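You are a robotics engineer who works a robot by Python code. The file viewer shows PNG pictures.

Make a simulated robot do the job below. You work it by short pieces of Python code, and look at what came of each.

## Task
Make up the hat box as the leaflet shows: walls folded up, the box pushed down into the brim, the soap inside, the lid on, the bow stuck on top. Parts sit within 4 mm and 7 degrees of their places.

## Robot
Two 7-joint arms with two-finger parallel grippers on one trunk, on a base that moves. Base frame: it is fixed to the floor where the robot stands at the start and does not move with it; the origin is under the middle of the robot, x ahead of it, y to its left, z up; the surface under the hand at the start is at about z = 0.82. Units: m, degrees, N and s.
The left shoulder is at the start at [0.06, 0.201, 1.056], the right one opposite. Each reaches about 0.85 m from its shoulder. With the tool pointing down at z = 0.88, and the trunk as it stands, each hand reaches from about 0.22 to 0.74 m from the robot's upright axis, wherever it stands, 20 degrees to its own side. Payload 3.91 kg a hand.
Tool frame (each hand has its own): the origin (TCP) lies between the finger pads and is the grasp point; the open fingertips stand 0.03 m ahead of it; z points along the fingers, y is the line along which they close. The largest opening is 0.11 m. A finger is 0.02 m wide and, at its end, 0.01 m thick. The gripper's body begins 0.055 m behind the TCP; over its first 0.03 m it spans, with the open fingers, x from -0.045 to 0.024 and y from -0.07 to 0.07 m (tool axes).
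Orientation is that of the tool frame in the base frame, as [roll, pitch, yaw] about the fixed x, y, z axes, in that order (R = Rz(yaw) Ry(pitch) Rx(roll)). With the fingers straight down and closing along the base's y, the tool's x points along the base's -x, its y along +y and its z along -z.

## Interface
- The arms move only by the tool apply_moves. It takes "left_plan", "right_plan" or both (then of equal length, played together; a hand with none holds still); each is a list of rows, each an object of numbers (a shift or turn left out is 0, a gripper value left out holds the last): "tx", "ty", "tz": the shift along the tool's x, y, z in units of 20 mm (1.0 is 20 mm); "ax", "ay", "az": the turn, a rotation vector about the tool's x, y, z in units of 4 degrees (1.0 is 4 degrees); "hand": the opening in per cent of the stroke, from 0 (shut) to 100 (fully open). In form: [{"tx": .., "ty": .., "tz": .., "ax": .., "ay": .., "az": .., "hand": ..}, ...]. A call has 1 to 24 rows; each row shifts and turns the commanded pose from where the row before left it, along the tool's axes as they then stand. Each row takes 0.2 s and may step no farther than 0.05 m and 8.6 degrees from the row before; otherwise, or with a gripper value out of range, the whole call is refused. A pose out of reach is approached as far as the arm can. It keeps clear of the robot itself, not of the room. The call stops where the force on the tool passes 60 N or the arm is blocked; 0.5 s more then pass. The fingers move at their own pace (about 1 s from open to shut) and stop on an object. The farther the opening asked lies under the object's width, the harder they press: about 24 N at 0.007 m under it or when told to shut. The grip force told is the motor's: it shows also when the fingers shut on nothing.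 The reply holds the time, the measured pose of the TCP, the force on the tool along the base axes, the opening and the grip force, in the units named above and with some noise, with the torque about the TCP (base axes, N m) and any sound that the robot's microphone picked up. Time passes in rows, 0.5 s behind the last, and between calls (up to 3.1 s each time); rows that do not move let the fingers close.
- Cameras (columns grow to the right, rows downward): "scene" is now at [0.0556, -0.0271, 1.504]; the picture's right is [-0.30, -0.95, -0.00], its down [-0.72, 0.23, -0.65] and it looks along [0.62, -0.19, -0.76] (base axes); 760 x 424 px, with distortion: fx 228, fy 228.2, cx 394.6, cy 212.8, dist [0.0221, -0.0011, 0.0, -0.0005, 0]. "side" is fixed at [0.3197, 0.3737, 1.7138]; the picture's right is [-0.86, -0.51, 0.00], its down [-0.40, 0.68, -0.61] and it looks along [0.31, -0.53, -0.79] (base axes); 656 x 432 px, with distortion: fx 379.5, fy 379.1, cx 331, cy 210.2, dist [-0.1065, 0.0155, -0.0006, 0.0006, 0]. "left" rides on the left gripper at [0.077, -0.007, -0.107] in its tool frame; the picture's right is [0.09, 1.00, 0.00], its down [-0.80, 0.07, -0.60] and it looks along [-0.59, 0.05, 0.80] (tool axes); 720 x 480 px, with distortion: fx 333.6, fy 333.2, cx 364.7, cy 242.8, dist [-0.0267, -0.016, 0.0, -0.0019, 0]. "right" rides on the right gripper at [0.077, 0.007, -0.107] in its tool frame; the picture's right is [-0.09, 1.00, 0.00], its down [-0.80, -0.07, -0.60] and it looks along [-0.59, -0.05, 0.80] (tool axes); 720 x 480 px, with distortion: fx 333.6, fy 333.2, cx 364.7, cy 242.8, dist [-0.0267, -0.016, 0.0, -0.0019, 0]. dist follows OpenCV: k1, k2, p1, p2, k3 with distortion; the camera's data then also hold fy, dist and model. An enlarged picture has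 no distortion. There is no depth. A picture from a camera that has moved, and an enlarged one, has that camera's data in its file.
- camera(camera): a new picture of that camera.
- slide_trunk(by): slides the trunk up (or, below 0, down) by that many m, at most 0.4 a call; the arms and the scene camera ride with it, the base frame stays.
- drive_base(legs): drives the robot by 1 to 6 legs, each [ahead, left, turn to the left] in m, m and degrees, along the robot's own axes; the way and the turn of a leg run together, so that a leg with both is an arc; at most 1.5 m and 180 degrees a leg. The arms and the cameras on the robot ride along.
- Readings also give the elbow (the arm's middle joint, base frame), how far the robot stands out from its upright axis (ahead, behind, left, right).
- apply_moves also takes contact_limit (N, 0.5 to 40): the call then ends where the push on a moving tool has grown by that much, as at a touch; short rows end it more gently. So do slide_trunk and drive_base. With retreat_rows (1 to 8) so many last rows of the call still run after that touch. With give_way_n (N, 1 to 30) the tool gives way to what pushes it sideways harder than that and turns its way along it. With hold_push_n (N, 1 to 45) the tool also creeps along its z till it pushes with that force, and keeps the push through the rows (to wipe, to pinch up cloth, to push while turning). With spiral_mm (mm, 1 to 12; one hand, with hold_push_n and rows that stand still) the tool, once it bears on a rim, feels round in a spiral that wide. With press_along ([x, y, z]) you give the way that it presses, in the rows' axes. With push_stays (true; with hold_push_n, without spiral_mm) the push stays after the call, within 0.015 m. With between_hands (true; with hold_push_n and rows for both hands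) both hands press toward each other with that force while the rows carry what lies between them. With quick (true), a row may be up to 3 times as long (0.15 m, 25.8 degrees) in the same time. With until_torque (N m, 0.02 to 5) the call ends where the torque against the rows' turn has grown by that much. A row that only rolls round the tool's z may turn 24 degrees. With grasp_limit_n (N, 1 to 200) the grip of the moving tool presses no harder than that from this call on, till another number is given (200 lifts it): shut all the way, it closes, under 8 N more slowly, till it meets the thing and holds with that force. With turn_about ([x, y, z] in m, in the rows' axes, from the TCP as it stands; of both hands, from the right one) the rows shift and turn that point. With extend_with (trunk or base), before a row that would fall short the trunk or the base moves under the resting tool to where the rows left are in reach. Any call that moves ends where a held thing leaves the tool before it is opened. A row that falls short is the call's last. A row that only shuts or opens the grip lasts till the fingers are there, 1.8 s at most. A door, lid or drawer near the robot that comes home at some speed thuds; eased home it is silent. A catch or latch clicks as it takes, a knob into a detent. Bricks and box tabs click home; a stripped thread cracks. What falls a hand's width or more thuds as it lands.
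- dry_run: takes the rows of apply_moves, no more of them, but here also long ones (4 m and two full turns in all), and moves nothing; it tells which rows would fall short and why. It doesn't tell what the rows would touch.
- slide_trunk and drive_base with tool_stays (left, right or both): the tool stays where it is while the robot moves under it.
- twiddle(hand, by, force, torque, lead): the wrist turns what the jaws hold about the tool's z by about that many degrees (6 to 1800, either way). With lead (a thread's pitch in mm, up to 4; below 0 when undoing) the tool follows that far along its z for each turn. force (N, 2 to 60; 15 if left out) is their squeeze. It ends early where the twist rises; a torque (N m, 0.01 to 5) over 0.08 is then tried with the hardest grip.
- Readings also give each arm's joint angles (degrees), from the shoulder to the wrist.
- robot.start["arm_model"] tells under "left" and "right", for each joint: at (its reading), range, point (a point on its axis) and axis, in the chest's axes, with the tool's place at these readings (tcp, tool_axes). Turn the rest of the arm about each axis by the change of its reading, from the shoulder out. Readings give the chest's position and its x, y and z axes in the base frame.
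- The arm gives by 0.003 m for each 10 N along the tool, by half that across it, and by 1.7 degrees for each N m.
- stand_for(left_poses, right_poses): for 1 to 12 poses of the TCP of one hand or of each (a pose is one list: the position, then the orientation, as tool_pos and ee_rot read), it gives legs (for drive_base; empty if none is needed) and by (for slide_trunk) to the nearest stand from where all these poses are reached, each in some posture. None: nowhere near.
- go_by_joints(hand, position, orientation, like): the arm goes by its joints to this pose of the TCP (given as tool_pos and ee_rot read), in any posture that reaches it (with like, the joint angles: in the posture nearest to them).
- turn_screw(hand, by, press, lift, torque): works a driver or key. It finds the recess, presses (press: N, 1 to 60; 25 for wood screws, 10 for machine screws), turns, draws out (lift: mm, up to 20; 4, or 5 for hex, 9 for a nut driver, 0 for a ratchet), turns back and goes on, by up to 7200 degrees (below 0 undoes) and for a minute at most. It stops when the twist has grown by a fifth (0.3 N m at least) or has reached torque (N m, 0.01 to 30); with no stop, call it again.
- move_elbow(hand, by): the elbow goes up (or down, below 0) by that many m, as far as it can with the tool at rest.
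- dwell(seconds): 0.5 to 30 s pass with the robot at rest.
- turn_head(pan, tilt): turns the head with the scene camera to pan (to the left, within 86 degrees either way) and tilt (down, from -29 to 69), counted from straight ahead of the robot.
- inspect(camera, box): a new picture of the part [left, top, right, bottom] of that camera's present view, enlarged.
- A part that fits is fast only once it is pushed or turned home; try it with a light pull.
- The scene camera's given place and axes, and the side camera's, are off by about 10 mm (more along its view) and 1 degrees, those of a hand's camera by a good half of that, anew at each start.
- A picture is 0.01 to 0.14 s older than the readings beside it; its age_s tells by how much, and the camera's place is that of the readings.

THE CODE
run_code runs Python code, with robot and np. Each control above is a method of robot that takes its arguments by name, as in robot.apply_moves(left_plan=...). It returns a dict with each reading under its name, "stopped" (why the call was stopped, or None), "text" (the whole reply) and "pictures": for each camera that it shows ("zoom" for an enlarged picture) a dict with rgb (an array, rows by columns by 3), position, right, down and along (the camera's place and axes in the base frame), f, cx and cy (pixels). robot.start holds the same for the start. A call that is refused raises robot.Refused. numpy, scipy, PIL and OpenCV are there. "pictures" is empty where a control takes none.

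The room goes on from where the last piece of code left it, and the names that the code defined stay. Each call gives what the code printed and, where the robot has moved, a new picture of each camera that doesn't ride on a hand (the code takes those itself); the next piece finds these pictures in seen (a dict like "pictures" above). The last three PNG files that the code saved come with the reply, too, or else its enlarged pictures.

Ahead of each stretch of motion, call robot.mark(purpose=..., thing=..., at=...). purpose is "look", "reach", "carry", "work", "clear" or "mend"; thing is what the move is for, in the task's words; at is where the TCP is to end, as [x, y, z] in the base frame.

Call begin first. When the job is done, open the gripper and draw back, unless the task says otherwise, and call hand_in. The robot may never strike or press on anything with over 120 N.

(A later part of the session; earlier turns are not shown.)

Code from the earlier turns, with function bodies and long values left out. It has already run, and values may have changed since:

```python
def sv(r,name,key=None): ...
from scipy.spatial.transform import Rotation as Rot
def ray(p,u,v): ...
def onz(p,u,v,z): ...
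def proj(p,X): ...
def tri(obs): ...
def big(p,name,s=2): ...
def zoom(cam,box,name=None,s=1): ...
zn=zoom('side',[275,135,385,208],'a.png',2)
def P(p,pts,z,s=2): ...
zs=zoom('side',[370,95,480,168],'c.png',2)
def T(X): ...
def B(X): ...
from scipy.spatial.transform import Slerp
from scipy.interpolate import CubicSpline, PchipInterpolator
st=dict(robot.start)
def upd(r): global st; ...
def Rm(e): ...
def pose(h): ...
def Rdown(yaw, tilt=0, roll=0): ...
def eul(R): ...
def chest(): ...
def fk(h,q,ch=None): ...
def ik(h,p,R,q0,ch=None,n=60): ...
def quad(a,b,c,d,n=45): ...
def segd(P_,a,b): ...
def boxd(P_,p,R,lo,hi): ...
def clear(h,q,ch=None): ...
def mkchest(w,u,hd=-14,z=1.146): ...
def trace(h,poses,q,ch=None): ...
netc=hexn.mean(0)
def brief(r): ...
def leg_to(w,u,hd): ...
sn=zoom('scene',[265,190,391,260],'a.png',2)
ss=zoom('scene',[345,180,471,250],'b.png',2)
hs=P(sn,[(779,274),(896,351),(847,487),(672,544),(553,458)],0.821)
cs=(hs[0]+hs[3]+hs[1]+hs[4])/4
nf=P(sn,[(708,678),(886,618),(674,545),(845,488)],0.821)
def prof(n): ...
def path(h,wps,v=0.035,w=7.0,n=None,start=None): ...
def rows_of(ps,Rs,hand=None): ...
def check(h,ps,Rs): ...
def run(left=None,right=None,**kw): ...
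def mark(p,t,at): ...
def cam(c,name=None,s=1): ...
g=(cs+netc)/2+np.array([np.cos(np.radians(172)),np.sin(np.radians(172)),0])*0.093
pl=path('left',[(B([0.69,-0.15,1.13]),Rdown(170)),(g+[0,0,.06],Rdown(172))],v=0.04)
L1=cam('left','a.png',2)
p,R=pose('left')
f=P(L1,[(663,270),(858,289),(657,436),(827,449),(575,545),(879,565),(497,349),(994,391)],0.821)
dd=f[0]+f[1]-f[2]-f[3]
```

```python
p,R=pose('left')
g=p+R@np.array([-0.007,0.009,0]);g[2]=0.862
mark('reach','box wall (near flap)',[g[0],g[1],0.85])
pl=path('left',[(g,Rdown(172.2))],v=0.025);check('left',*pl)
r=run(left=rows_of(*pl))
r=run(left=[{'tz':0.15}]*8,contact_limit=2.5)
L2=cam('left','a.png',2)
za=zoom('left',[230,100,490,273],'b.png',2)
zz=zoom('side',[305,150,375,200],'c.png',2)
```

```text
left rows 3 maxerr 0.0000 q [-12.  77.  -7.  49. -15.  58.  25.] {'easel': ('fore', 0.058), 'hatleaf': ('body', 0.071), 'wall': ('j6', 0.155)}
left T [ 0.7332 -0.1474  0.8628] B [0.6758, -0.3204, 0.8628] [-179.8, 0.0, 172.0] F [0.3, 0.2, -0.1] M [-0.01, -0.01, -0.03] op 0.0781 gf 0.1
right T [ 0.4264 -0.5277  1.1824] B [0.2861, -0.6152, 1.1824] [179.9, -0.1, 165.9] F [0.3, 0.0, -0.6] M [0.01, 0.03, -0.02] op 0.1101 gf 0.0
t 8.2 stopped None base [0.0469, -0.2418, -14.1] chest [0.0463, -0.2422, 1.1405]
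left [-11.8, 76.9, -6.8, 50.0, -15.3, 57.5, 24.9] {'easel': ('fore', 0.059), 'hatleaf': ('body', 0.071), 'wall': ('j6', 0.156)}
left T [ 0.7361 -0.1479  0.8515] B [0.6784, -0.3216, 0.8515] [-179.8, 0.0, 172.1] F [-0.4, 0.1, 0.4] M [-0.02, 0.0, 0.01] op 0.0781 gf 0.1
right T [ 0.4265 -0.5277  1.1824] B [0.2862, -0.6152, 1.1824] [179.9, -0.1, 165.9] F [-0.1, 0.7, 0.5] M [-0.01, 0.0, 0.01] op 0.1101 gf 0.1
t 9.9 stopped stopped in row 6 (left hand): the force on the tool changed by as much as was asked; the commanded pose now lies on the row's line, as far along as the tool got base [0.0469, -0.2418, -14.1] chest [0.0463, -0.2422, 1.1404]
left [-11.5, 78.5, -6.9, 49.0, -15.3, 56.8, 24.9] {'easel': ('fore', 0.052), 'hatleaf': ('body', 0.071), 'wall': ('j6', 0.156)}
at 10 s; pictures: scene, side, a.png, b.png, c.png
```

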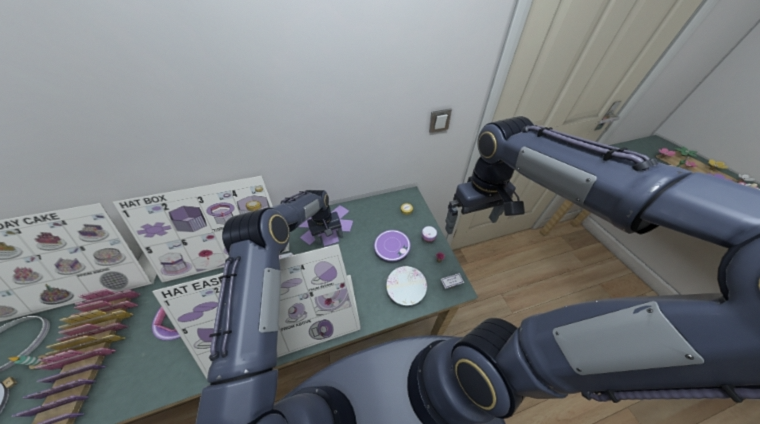

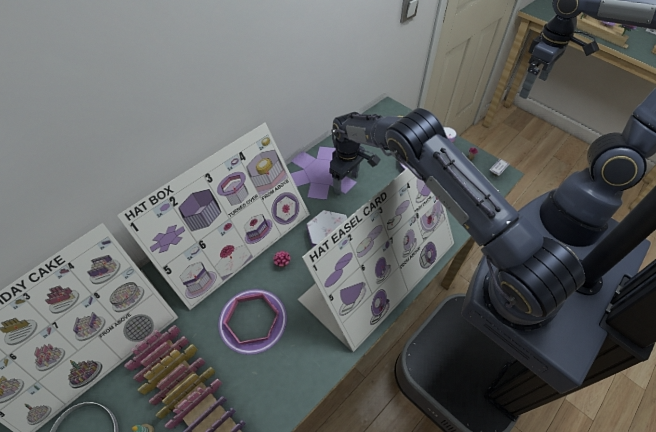

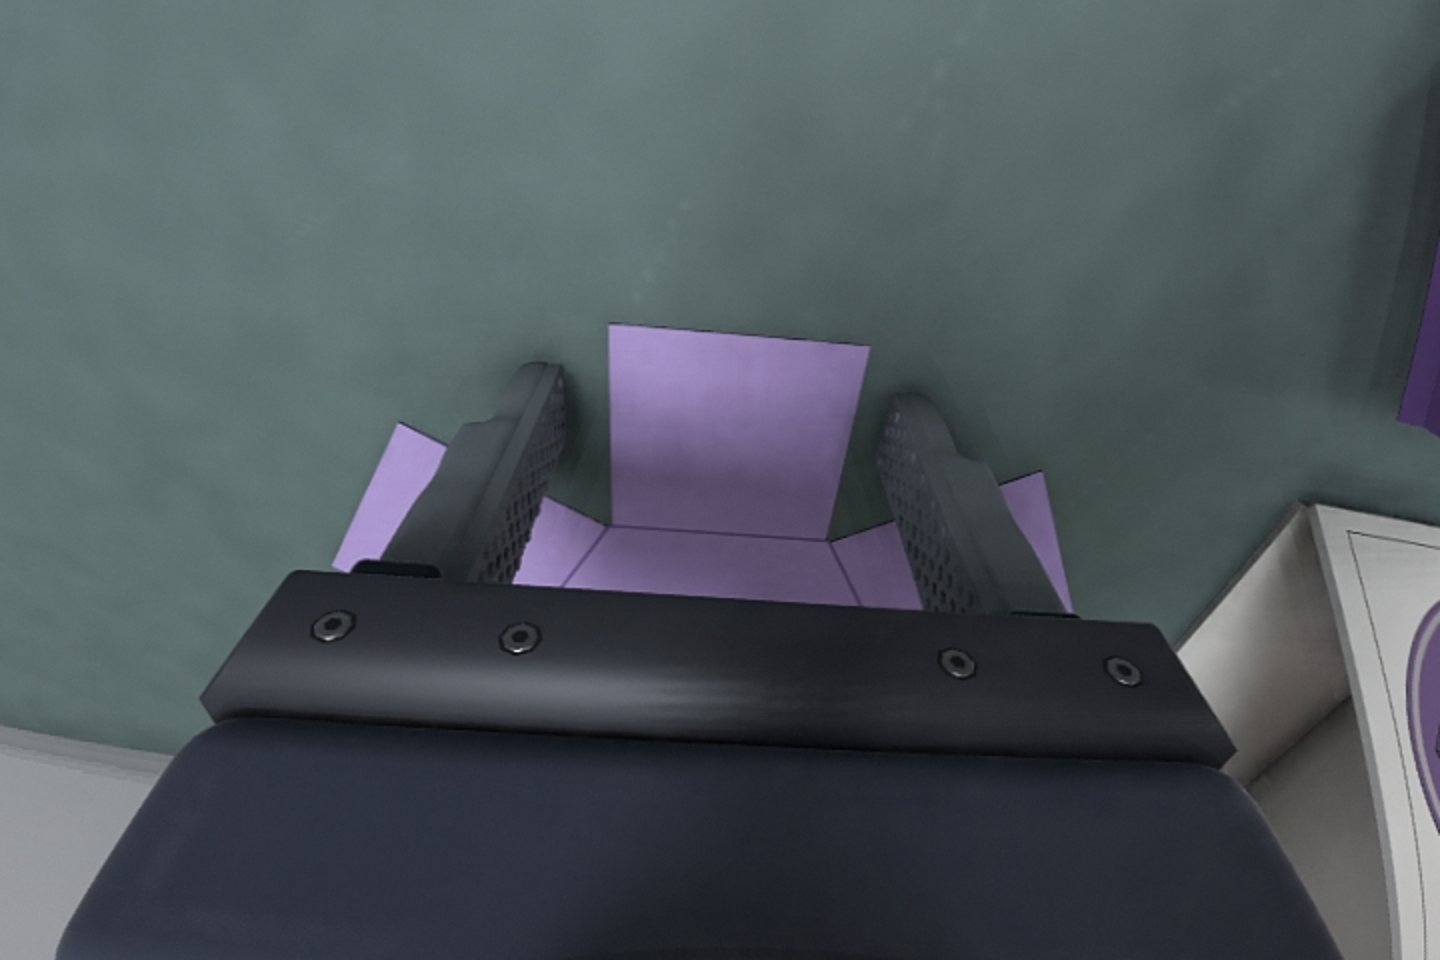

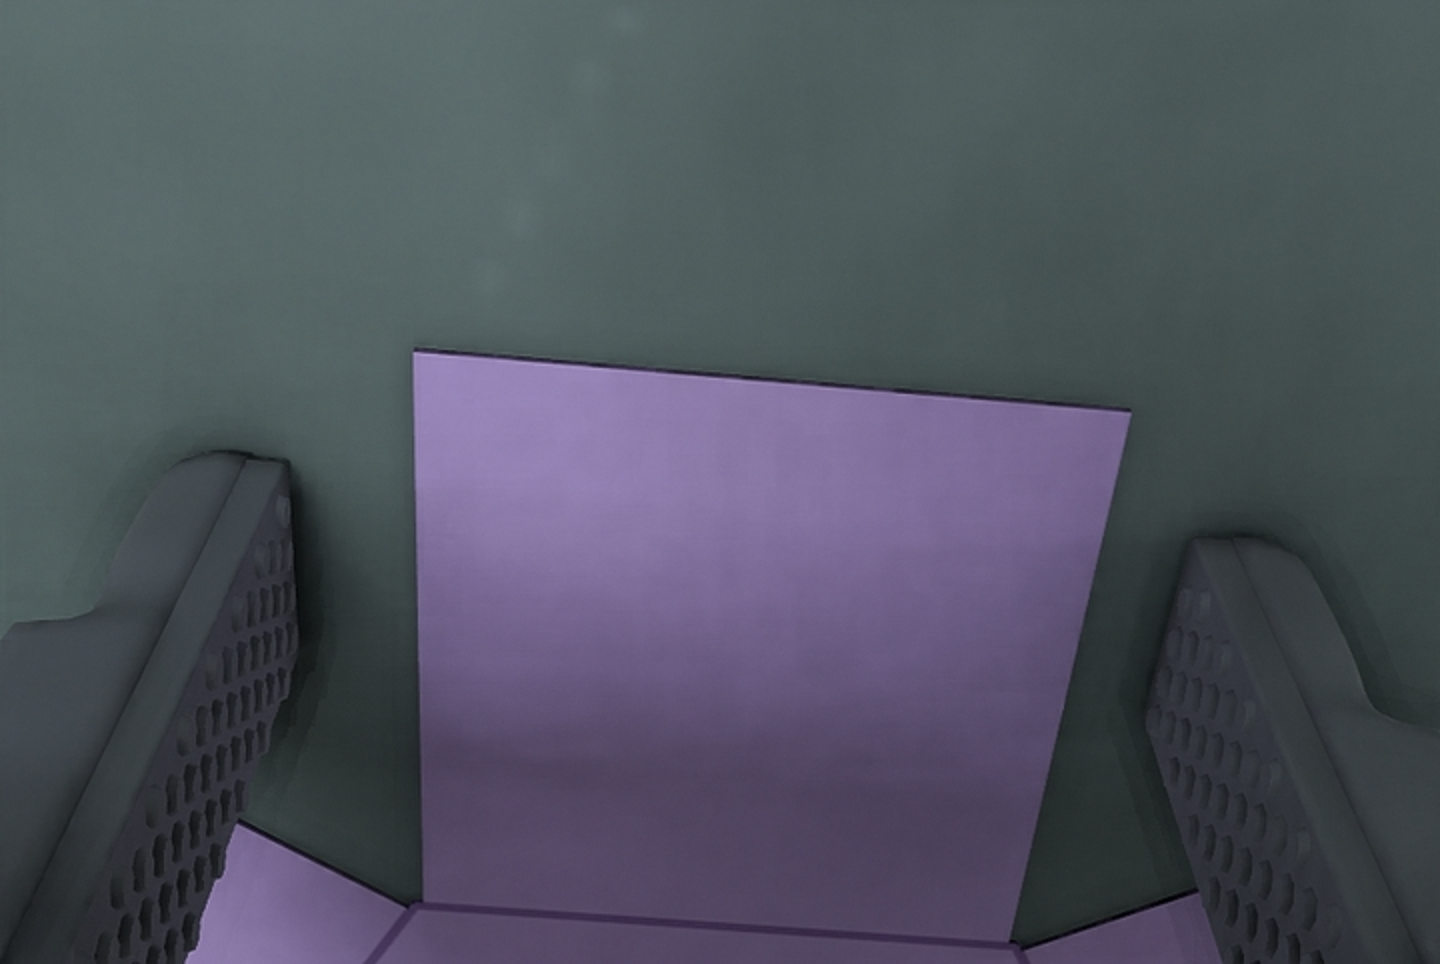

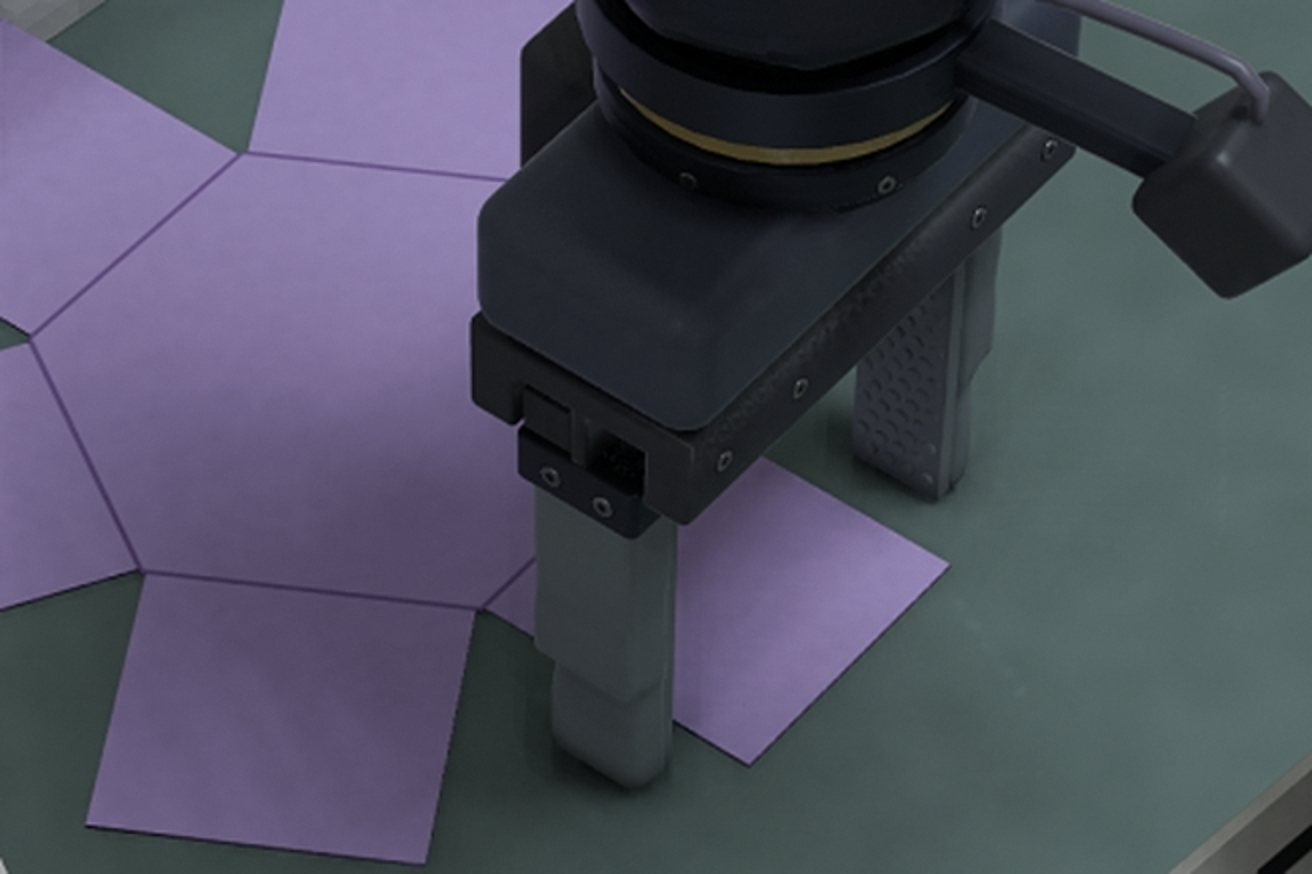

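```python
mark('reach','box wall (near flap)',st['left_tool_pos'])
r=run(left=[{},{},{},{'hand':45},{},{},{},{}],hold_push_n=3,grasp_limit_n=7)
za=zoom('left',[230,100,490,273],'b.png',2)
zz=zoom('side',[305,150,375,200],'c.png',2)
```

```text
left T [ 0.7361 -0.1481  0.8512] B [0.6784, -0.3218, 0.8512] [180.0, -0.1, 171.9] F [-1.1, 0.1, 2.4] M [-0.05, -0.01, 0.0] op 0.0599 gf 6.2
right T [ 0.4264 -0.5277  1.1824] B [0.2861, -0.6152, 1.1824] [179.9, -0.1, 165.9] F [0.0, -1.2, 0.6] M [-0.01, 0.03, 0.01] op 0.1101 gf 0.1
t 13.0 stopped None base [0.0469, -0.2418, -14.1] chest [0.0461, -0.2422, 1.1405]
left [-11.5, 78.8, -7.0, 48.7, -15.3, 57.1, 24.9] {'easel': ('fore', 0.051), 'hatleaf': ('body', 0.071), 'wall': ('j6', 0.156)}
at 13 s; pictures: scene, side, b.png, c.png
```

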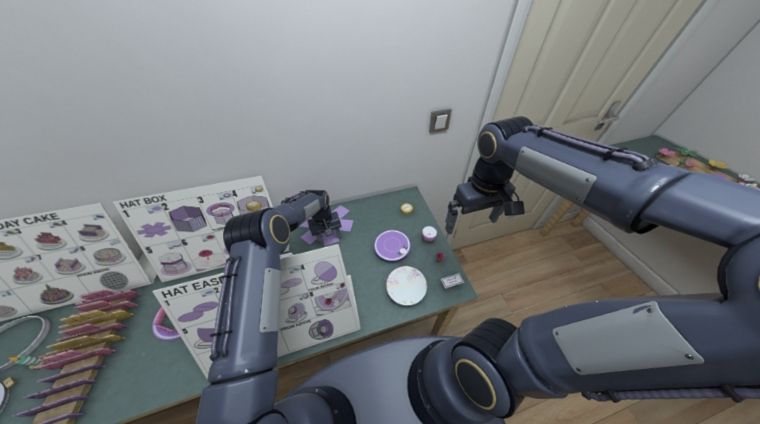

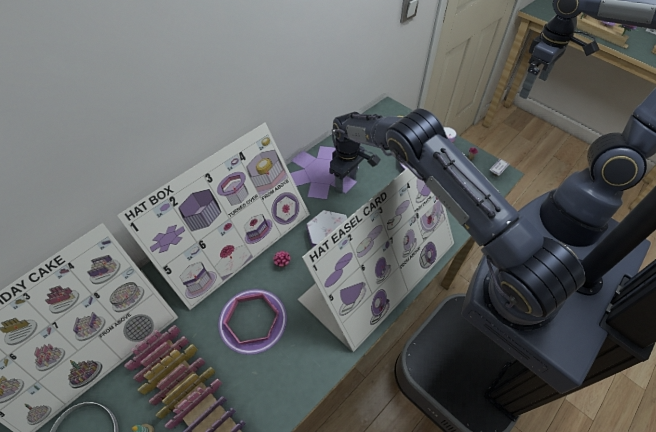

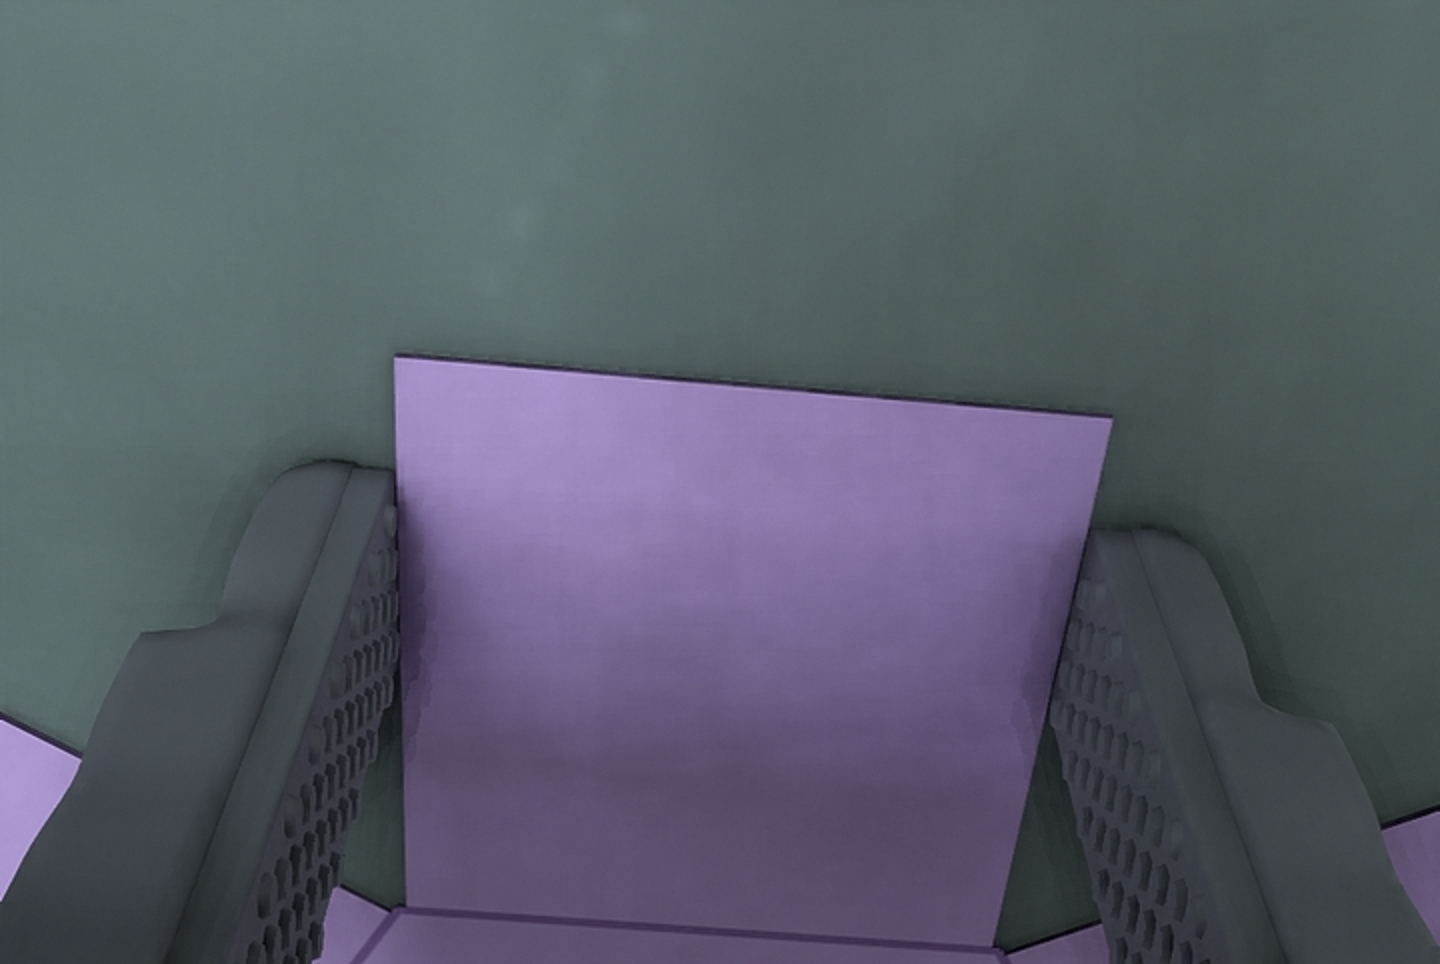

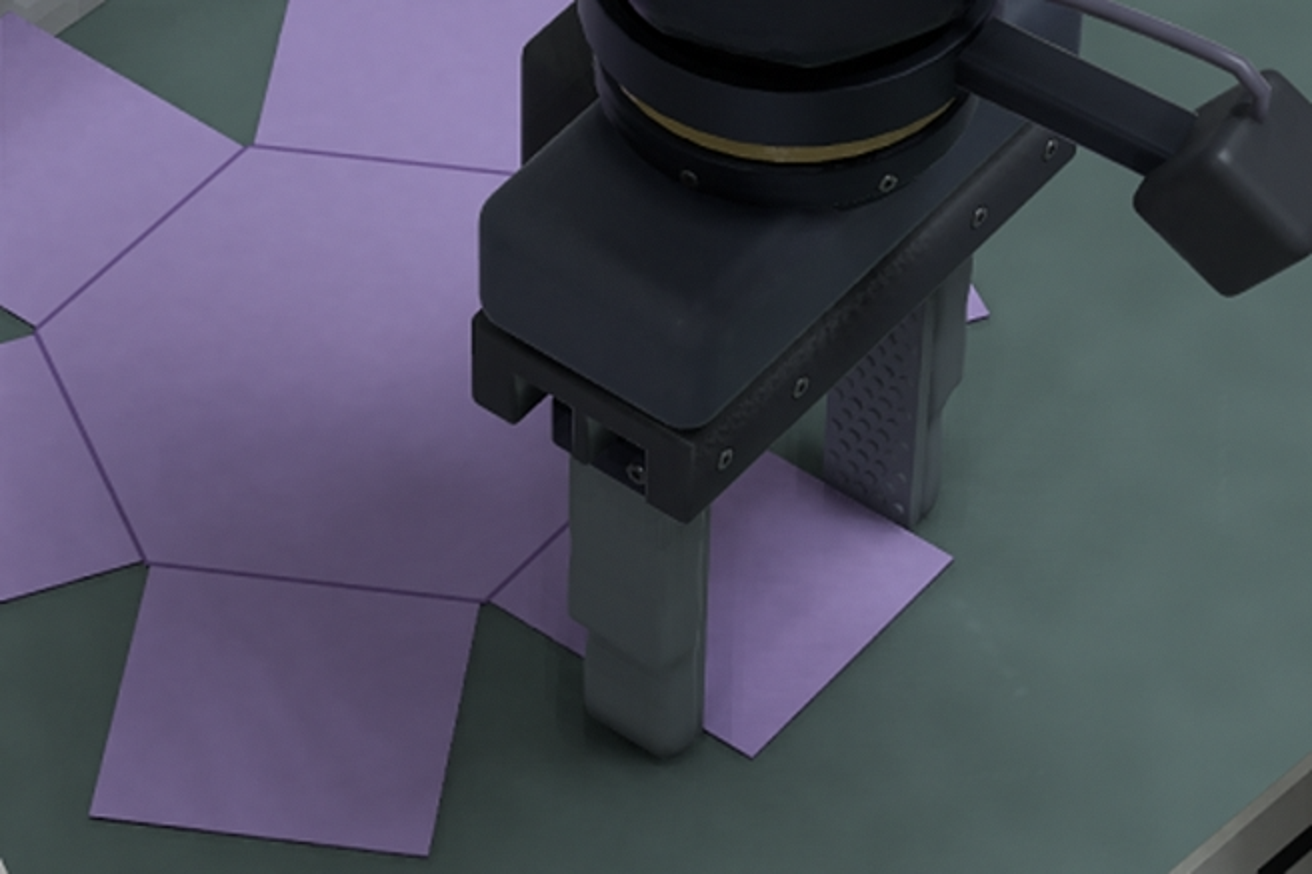

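```python
p,R=pose('left')
mark('carry','box (flat card)',p+R@np.array([0.02,0,-0.018]))
r=run(left=[{'tx':0.2,'tz':-0.15},{'tx':0.3,'tz':-0.25},{'tx':0.3,'tz':-0.3},{'tx':0.2,'tz':-0.2}])
za=zoom('left',[230,100,490,273],'b.png',2)
zz=zoom('side',[280,135,390,208],'c.png',2)
```

```text
left T [ 0.7144 -0.1499  0.8668] B [0.6569, -0.3183, 0.8668] [179.9, -0.1, 171.9] F [-0.2, 0.1, 0.3] M [-0.02, -0.01, 0.01] op 0.0599 gf 6.1
right T [ 0.4265 -0.5277  1.1824] B [0.2862, -0.6152, 1.1824] [179.9, -0.1, 165.9] F [0.8, 0.1, -0.1] M [0.0, 0.01, 0.0] op 0.1101 gf 0.1
t 14.3 stopped None base [0.0469, -0.2418, -14.1] chest [0.0463, -0.2422, 1.1404]
left [-13.3, 73.7, -7.5, 57.2, -15.5, 54.1, 26.7] {'easel': ('fore', 0.063), 'hatleaf': ('body', 0.08), 'wall': ('j6', 0.175)}
at 14 s; pictures: scene, side, b.png, c.png
```

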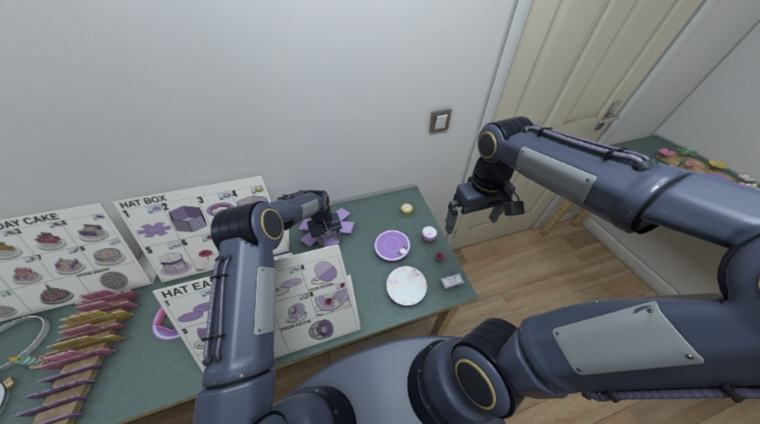

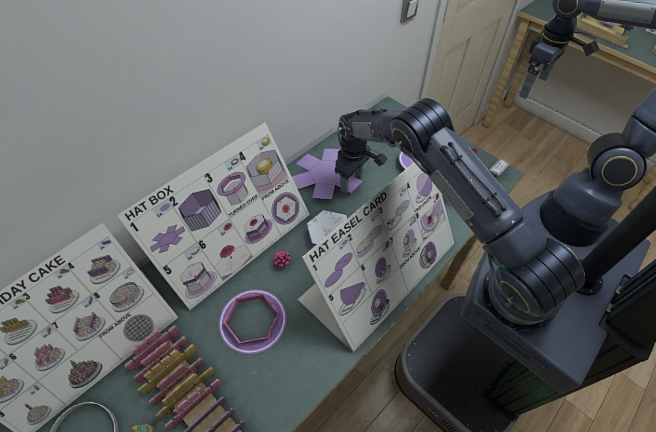

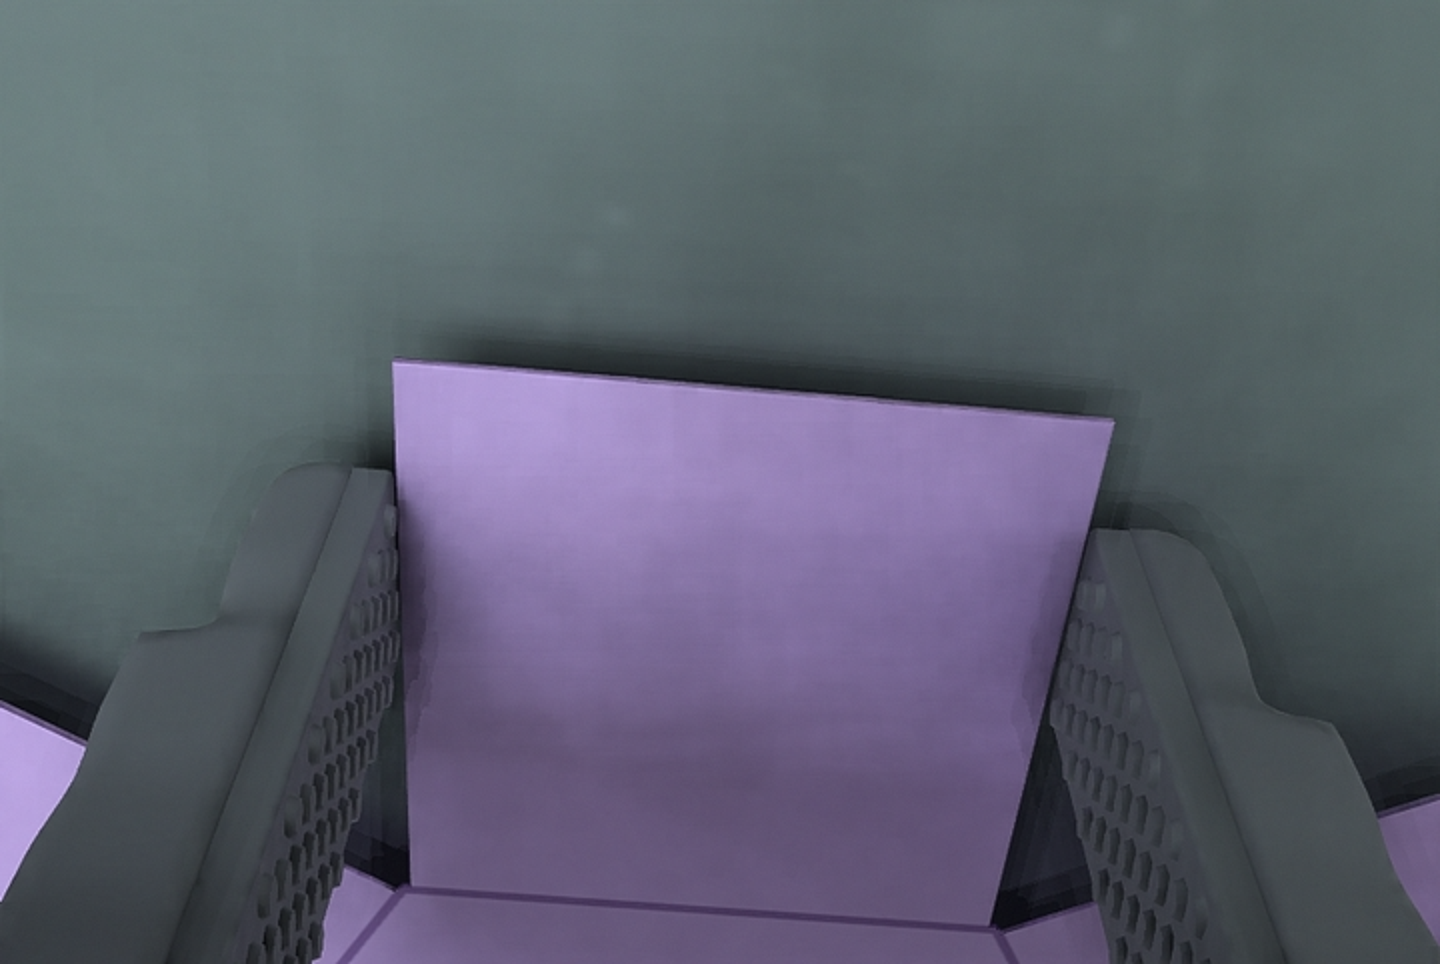

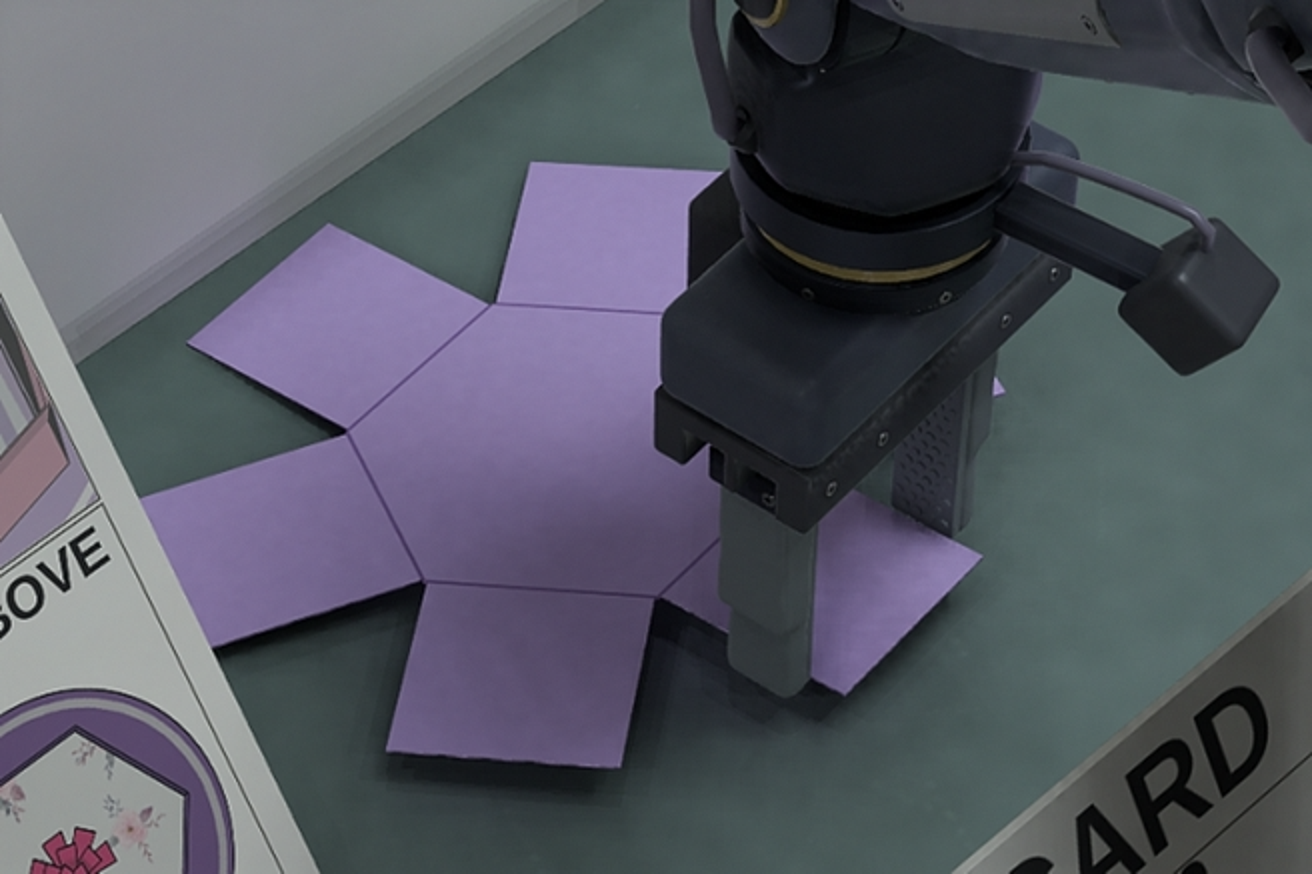

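```python
def hand_boxes(op):
    return [([-.01,-op/2-.016,-.055],[.01,op/2+.016,.03]),([-.045,-.07,-.11],[.024,.07,-.055]),([-.04,-.04,-.21],[.04,.04,-.11]),([.04,-.027,-.14],[.1,.027,-.095])]
def hand_pts(p,R,op):
    out=[]
    for lo,hi in hand_boxes(op):
        gx=np.stack(np.meshgrid(*[np.linspace(a,b,max(2,int((b-a)/.01)+1)) for a,b in zip(lo,hi)]),-1).reshape(-1,3);out.append(gx)
    return p+np.concatenate(out)@R.T
def hh(pl_,Rl,opl,pr,Rr,opr):
    X=hand_pts(pl_,Rl,opl);return min(boxd(X,pr,Rr,lo,hi) for lo,hi in hand_boxes(opr))
def dirT(a): return np.array([np.cos(np.radians(a-14)),np.sin(np.radians(a-14)),0])
p,R=pose('left')
# flap in the tool frame, from the picture at the table
f=P(za,[(393,360),(1113,421)],p[2]-0.0295);print((f-p)@R,np.linalg.norm(f[0]-f[1]))
disc=P(ss,[(568,782),(352,785),(783,785)],0.845);print('disc',T(disc))
for Cw,Cu in((0.805,-0.141),(0.775,-0.15)):
  C=B([Cw,Cu,0.821])
  for ca,cr,lean,tilt in((276,.048,240,35),(276,.048,255,35),(276,.048,255,42),(290,.055,255,40),(290,.055,245,42)):
    Rr=Rdown(lean-14,tilt);pr=C+cr*dirT(ca)-Rr@np.array([.01,0,.03])
    q,e=ik('right',pr,Rr,st['right_joint angles'],n=200)
    ds=[]
    for th in(0,30,60,100):
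        piv=C+dirT(186)*(0.0535+0.047*np.cos(np.radians(th)))+[0,0,0.047*np.sin(np.radians(th))]
        ds.append(hh(piv-R@np.array([.01,0,.03]),R,.06,pr,Rr,0))
    print(Cw,ca,lean,tilt,'err %.4f'%e,q.round(0),np.round(ds,3),clear('right',q)['easel'],'low',np.sort(hand_pts(pr,Rr,0)[-150:,2])[0].round(3))
```

```text
[[ 0.0168 -0.029   0.0295]
 [ 0.0168  0.0288  0.0296]] 0.05778829338735064
disc [[ 0.615  -0.3847  0.845 ]
 [ 0.6345 -0.3189  0.845 ]
 [ 0.5935 -0.4497  0.845 ]]
0.805 276 240 35 err 0.0000 [ -2.  87.  18.  40. -12.  37. -55.] [0. 0. 0. 0.] ('fore', np.float64(0.136)) low 0.872
0.805 276 255 35 err 0.0000 [ -2.  94.  19.  23.  -6.  55. -74.] [0. 0. 0. 0.] ('fore', np.float64(0.133)) low 0.872
0.805 276 255 42 err 0.0001 [  2.  93.  24.  27.  -3.  51. -80.] [0.    0.    0.    0.002] ('fore', np.float64(0.154)) low 0.854
0.805 290 255 40 err 0.0001 [ -1.  98.  22.  13.  -3.  59. -79.] [0. 0. 0. 0.] ('fore', np.float64(0.134)) low 0.859
0.805 290 245 42 err 0.0001 [  3.  90.  25.  34.  -7.  40. -70.] [0. 0. 0. 0.] ('fore', np.float64(0.157)) low 0.854
0.775 276 240 35 err 0.0000 [  1.  81.  18.  54. -13.  29. -53.] [0. 0. 0. 0.] ('body', np.float64(0.126)) low 0.872
0.775 276 255 35 err 0.0000 [  1.  85.  19.  42.  -7.  45. -73.] [0. 0. 0. 0.] ('body', np.float64(0.141)) low 0.872
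0.775 276 255 42 err 0.0000 [  6.  86.  24.  45.  -4.  42. -80.] [0.    0.    0.    0.002] ('body', np.float64(0.14)) low 0.854
0.775 290 255 40 err 0.0001 [  4.  88.  22.  38.  -4.  46. -79.] [0. 0. 0. 0.] ('body', np.float64(0.154)) low 0.859
0.775 290 245 42 err 0.0000 [  6.  84.  25.  49.  -8.  32. -69.] [0. 0. 0. 0.] ('body', np.float64(0.143)) low 0.854
at 14 s; pictures: none, as the robot has not moved
```

```python
for Cw,Cu,psi in((0.79,-0.16,146),(0.78,-0.175,146),(0.785,-0.17,135)):
  C=B([Cw,Cu,0.821]);Rl=Rdown(psi-14)
  ql,e=ik('left',C+dirT(psi)*.09+[0,0,.03],Rl,st['left_joint angles']);print(ql.round(0),clear('left',ql))
  for ca,cr,lean,tilt in((psi+160,.033,250,35),(psi+160,.033,265,35),(psi+160,.033,265,42),(psi+140,.033,255,40),(psi+140,.033,270,40)):
    Rr=Rdown(lean-14,tilt);pr=C+cr*dirT(ca)-Rr@np.array([.01,0,.03])
    q,e=ik('right',pr,Rr,st['right_joint angles'],n=200)
    ds=[]
    for th in(0,30,60,90,105):
        piv=C+dirT(psi)*(0.0535+0.05*np.cos(np.radians(th)))+[0,0,0.05*np.sin(np.radians(th))]
        ds.append(hh(piv-Rl@np.array([.01,0,.03]),Rl,.06,pr,Rr,0))
    print(Cw,psi,ca,lean,tilt,'err %.4f'%e,q.round(0),np.round(ds,3),clear('right',q)['easel'],'cam',T(pr+Rr@np.array([.1,0,-.095])))
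```

```text
[ -6.  73.  -0.  59. -25.  53. -12.] {'easel': ('fore', np.float64(0.054)), 'hatleaf': ('fing', np.float64(0.049)), 'wall': ('body', np.float64(0.15))}
0.79 146 306 250 35 err 0.0001 [ -2.  91.  19.  30.  -8.  48. -68.] [0.014 0.008 0.    0.    0.   ] ('fore', np.float64(0.136)) cam [[ 0.7597 -0.3233  0.8718]]
0.79 146 306 265 35 err 0.0841 [ -7. 107.  19.   2.  -4.  76. -84.] [0.021 0.016 0.005 0.    0.   ] ('fore', np.float64(0.086)) cam [[ 0.7967 -0.3316  0.8718]]
0.79 146 306 265 42 err 0.0655 [ -4. 106.  22.   2.   1.  75. -89.] [0.026 0.022 0.014 0.008 0.002] ('fore', np.float64(0.104)) cam [[ 0.7963 -0.3366  0.8537]]
0.79 146 286 255 40 err 0.0000 [  2.  90.  23.  34.  -4.  48. -78.] [0.013 0.007 0.004 0.002 0.   ] ('body', np.float64(0.157)) cam [[ 0.7605 -0.3359  0.8589]]
0.79 146 286 270 40 err 0.0804 [ -5. 107.  20.   2.   1.  80. -91.] [0.023 0.019 0.017 0.011 0.004] ('fore', np.float64(0.1)) cam [[ 0.7991 -0.341   0.8589]]
[ -7.  72.  -0.  61. -25.  52. -10.] {'easel': ('fore', np.float64(0.053)), 'hatleaf': ('fing', np.float64(0.064)), 'wall': ('body', np.float64(0.16))}
0.78 146 306 250 35 err 0.0000 [  0.  87.  19.  38.  -8.  44. -68.] [0.014 0.008 0.    0.    0.   ] ('fore', np.float64(0.152)) cam [[ 0.7497 -0.3383  0.8718]]
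0.78 146 306 265 35 err 0.0001 [ -2.  97.  18.  14.  -4.  66. -84.] [0.021 0.016 0.005 0.    0.   ] ('fore', np.float64(0.132)) cam [[ 0.7867 -0.3466  0.8718]]
0.78 146 306 265 42 err 0.0001 [  1.  97.  21.  16.   1.  65. -90.] [0.026 0.022 0.014 0.008 0.002] ('fore', np.float64(0.15)) cam [[ 0.7863 -0.3516  0.8537]]
0.78 146 286 255 40 err 0.0000 [  5.  87.  22.  40.  -4.  45. -79.] [0.013 0.007 0.004 0.002 0.   ] ('body', np.float64(0.151)) cam [[ 0.7505 -0.3509  0.8589]]
0.78 146 286 270 40 err 0.0000 [ -0.  97.  19.  13.   1.  70. -93.] [0.023 0.019 0.017 0.011 0.004] ('upper', np.float64(0.145)) cam [[ 0.7891 -0.356   0.8589]]
[ -4.  74.   2.  57. -27.  54. -23.] {'easel': ('fore', np.float64(0.054)), 'hatleaf': ('body', np.float64(0.042)), 'wall': ('body', np.float64(0.139))}
0.785 135 295 250 35 err 0.0000 [  0.  87.  19.  38.  -8.  44. -68.] [0.019 0.013 0.001 0.    0.   ] ('fore', np.float64(0.151)) cam [[ 0.7492 -0.3366  0.8718]]
0.785 135 295 265 35 err 0.0001 [ -3.  97.  18.  14.  -4.  66. -84.] [0.029 0.023 0.014 0.001 0.   ] ('fore', np.float64(0.131)) cam [[ 0.7863 -0.3448  0.8718]]
0.785 135 295 265 42 err 0.0001 [  1.  97.  21.  16.   1.  64. -90.] [0.036 0.031 0.025 0.016 0.009] ('fore', np.float64(0.149)) cam [[ 0.7858 -0.3499  0.8537]]
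0.785 135 275 255 40 err 0.0000 [  4.  87.  22.  41.  -4.  44. -79.] [0.02  0.015 0.014 0.009 0.002] ('body', np.float64(0.149)) cam [[ 0.7492 -0.3471  0.8589]]
0.785 135 275 270 40 err 0.0000 [ -0.  97.  20.  15.   1.  69. -92.] [0.035 0.03  0.027 0.018 0.01 ] ('upper', np.float64(0.145)) cam [[ 0.7879 -0.3522  0.8589]]
at 14 s; pictures: none, as the robot has not moved
```

```python
psi=135;C=B([0.775,-0.175,0.821]);Rl=Rdown(psi-14)
gl=C+dirT(psi)*.0915;gl[2]=0.855
Rr=Rdown(262-14,41);prc=C+0.033*dirT(285)-Rr@np.array([.01,0,.03])
pre=prc+np.array([0,0,0.03])+0.015*dirT(262)
pr=path('right',[(B([0.66,-0.40,1.03]),Rdown(205,18)),(pre,Rr)],v=0.035,w=6.5,n=20)
check('right',*pr)
p0,R0_=pose('left');pl=path('left',[(gl,Rl)],n=16);check('left',*pl)
print([round(hh(pl[0][min(i,16)],pl[1][min(i,16)],.06,pr[0][i],pr[1][i],0),3) for i in range(8,21)])
RL=rows_of(*pl)+[{}]*4;RR=rows_of(*pr,hand=0.002)
d=robot.dry_run(left_plan=RL,right_plan=RR);print(d['text'])
print('min z',min(hand_pts(a,b,0)[:,2].min() for a,b in zip(*pr)))
```

```text
right rows 20 maxerr 0.0001 q [  6.  84.  24.  40.  -3.  53. -85.] {'easel': ('fing', 0.146), 'hatleaf': ('fing', 0.204), 'wall': ('body', 0.091)}
left rows 16 maxerr 0.0001 q [ -5.  72.   2.  61. -28.  53. -21.] {'easel': ('fore', 0.056), 'hatleaf': ('body', 0.053), 'wall': ('body', 0.15)}
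[np.float64(0.229), np.float64(0.212), np.float64(0.193), np.float64(0.175), np.float64(0.154), np.float64(0.136), np.float64(0.121), np.float64(0.106), np.float64(0.088), np.float64(0.067), np.float64(0.05), np.float64(0.042), np.float64(0.039)]
every row is in reach
min z 0.851
at 14 s; pictures: scene, side
```

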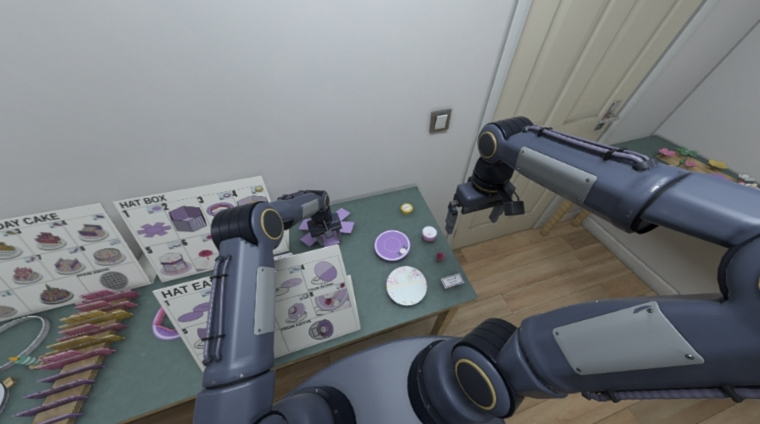

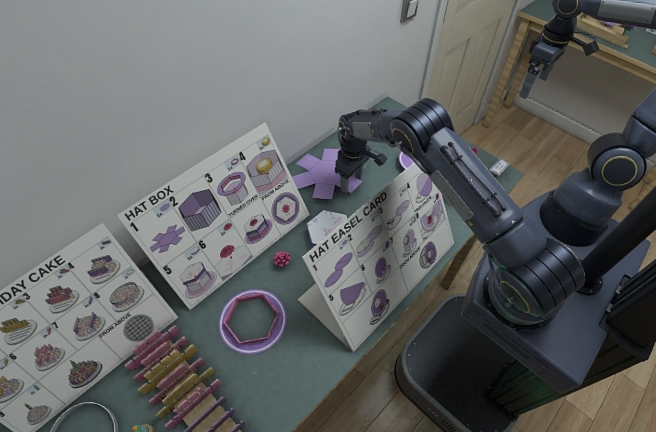

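```python
mark('carry','box (flat card)',gl)
r=run(left=RL,right=RR)
za=zoom('left',[230,100,490,273],'a.png',1)
R1=cam('right','b.png',2)
zz=zoom('side',[280,135,390,208],'c.png',2)
```

```text
left T [ 0.7117 -0.1084  0.8561] B [0.6643, -0.2773, 0.8561] [179.9, -0.2, 121.2] F [0.2, -0.1, 0.2] M [0.01, -0.01, 0.01] op 0.0599 gf 6.3
right T [ 0.7788 -0.2332  0.8811] B [0.6992, -0.4147, 0.8811] [-180.0, 40.9, -112.0] F [-0.5, -0.1, -0.5] M [0.01, 0.01, -0.01] op 0.0 gf 18.8
t 19.2 stopped None base [0.0469, -0.2418, -14.1] chest [0.0459, -0.2423, 1.1413]
left [-5.0, 71.5, 1.4, 61.0, -27.4, 52.8, -21.5] {'easel': ('fore', 0.057), 'hatleaf': ('body', 0.053), 'wall': ('body', 0.151)}
right [6.2, 83.3, 25.0, 40.9, -5.0, 52.3, -84.2] {'easel': ('fing', 0.153), 'hatleaf': ('fing', 0.203), 'wall': ('body', 0.093)}
at 19 s; pictures: scene, side, a.png, b.png, c.png
```

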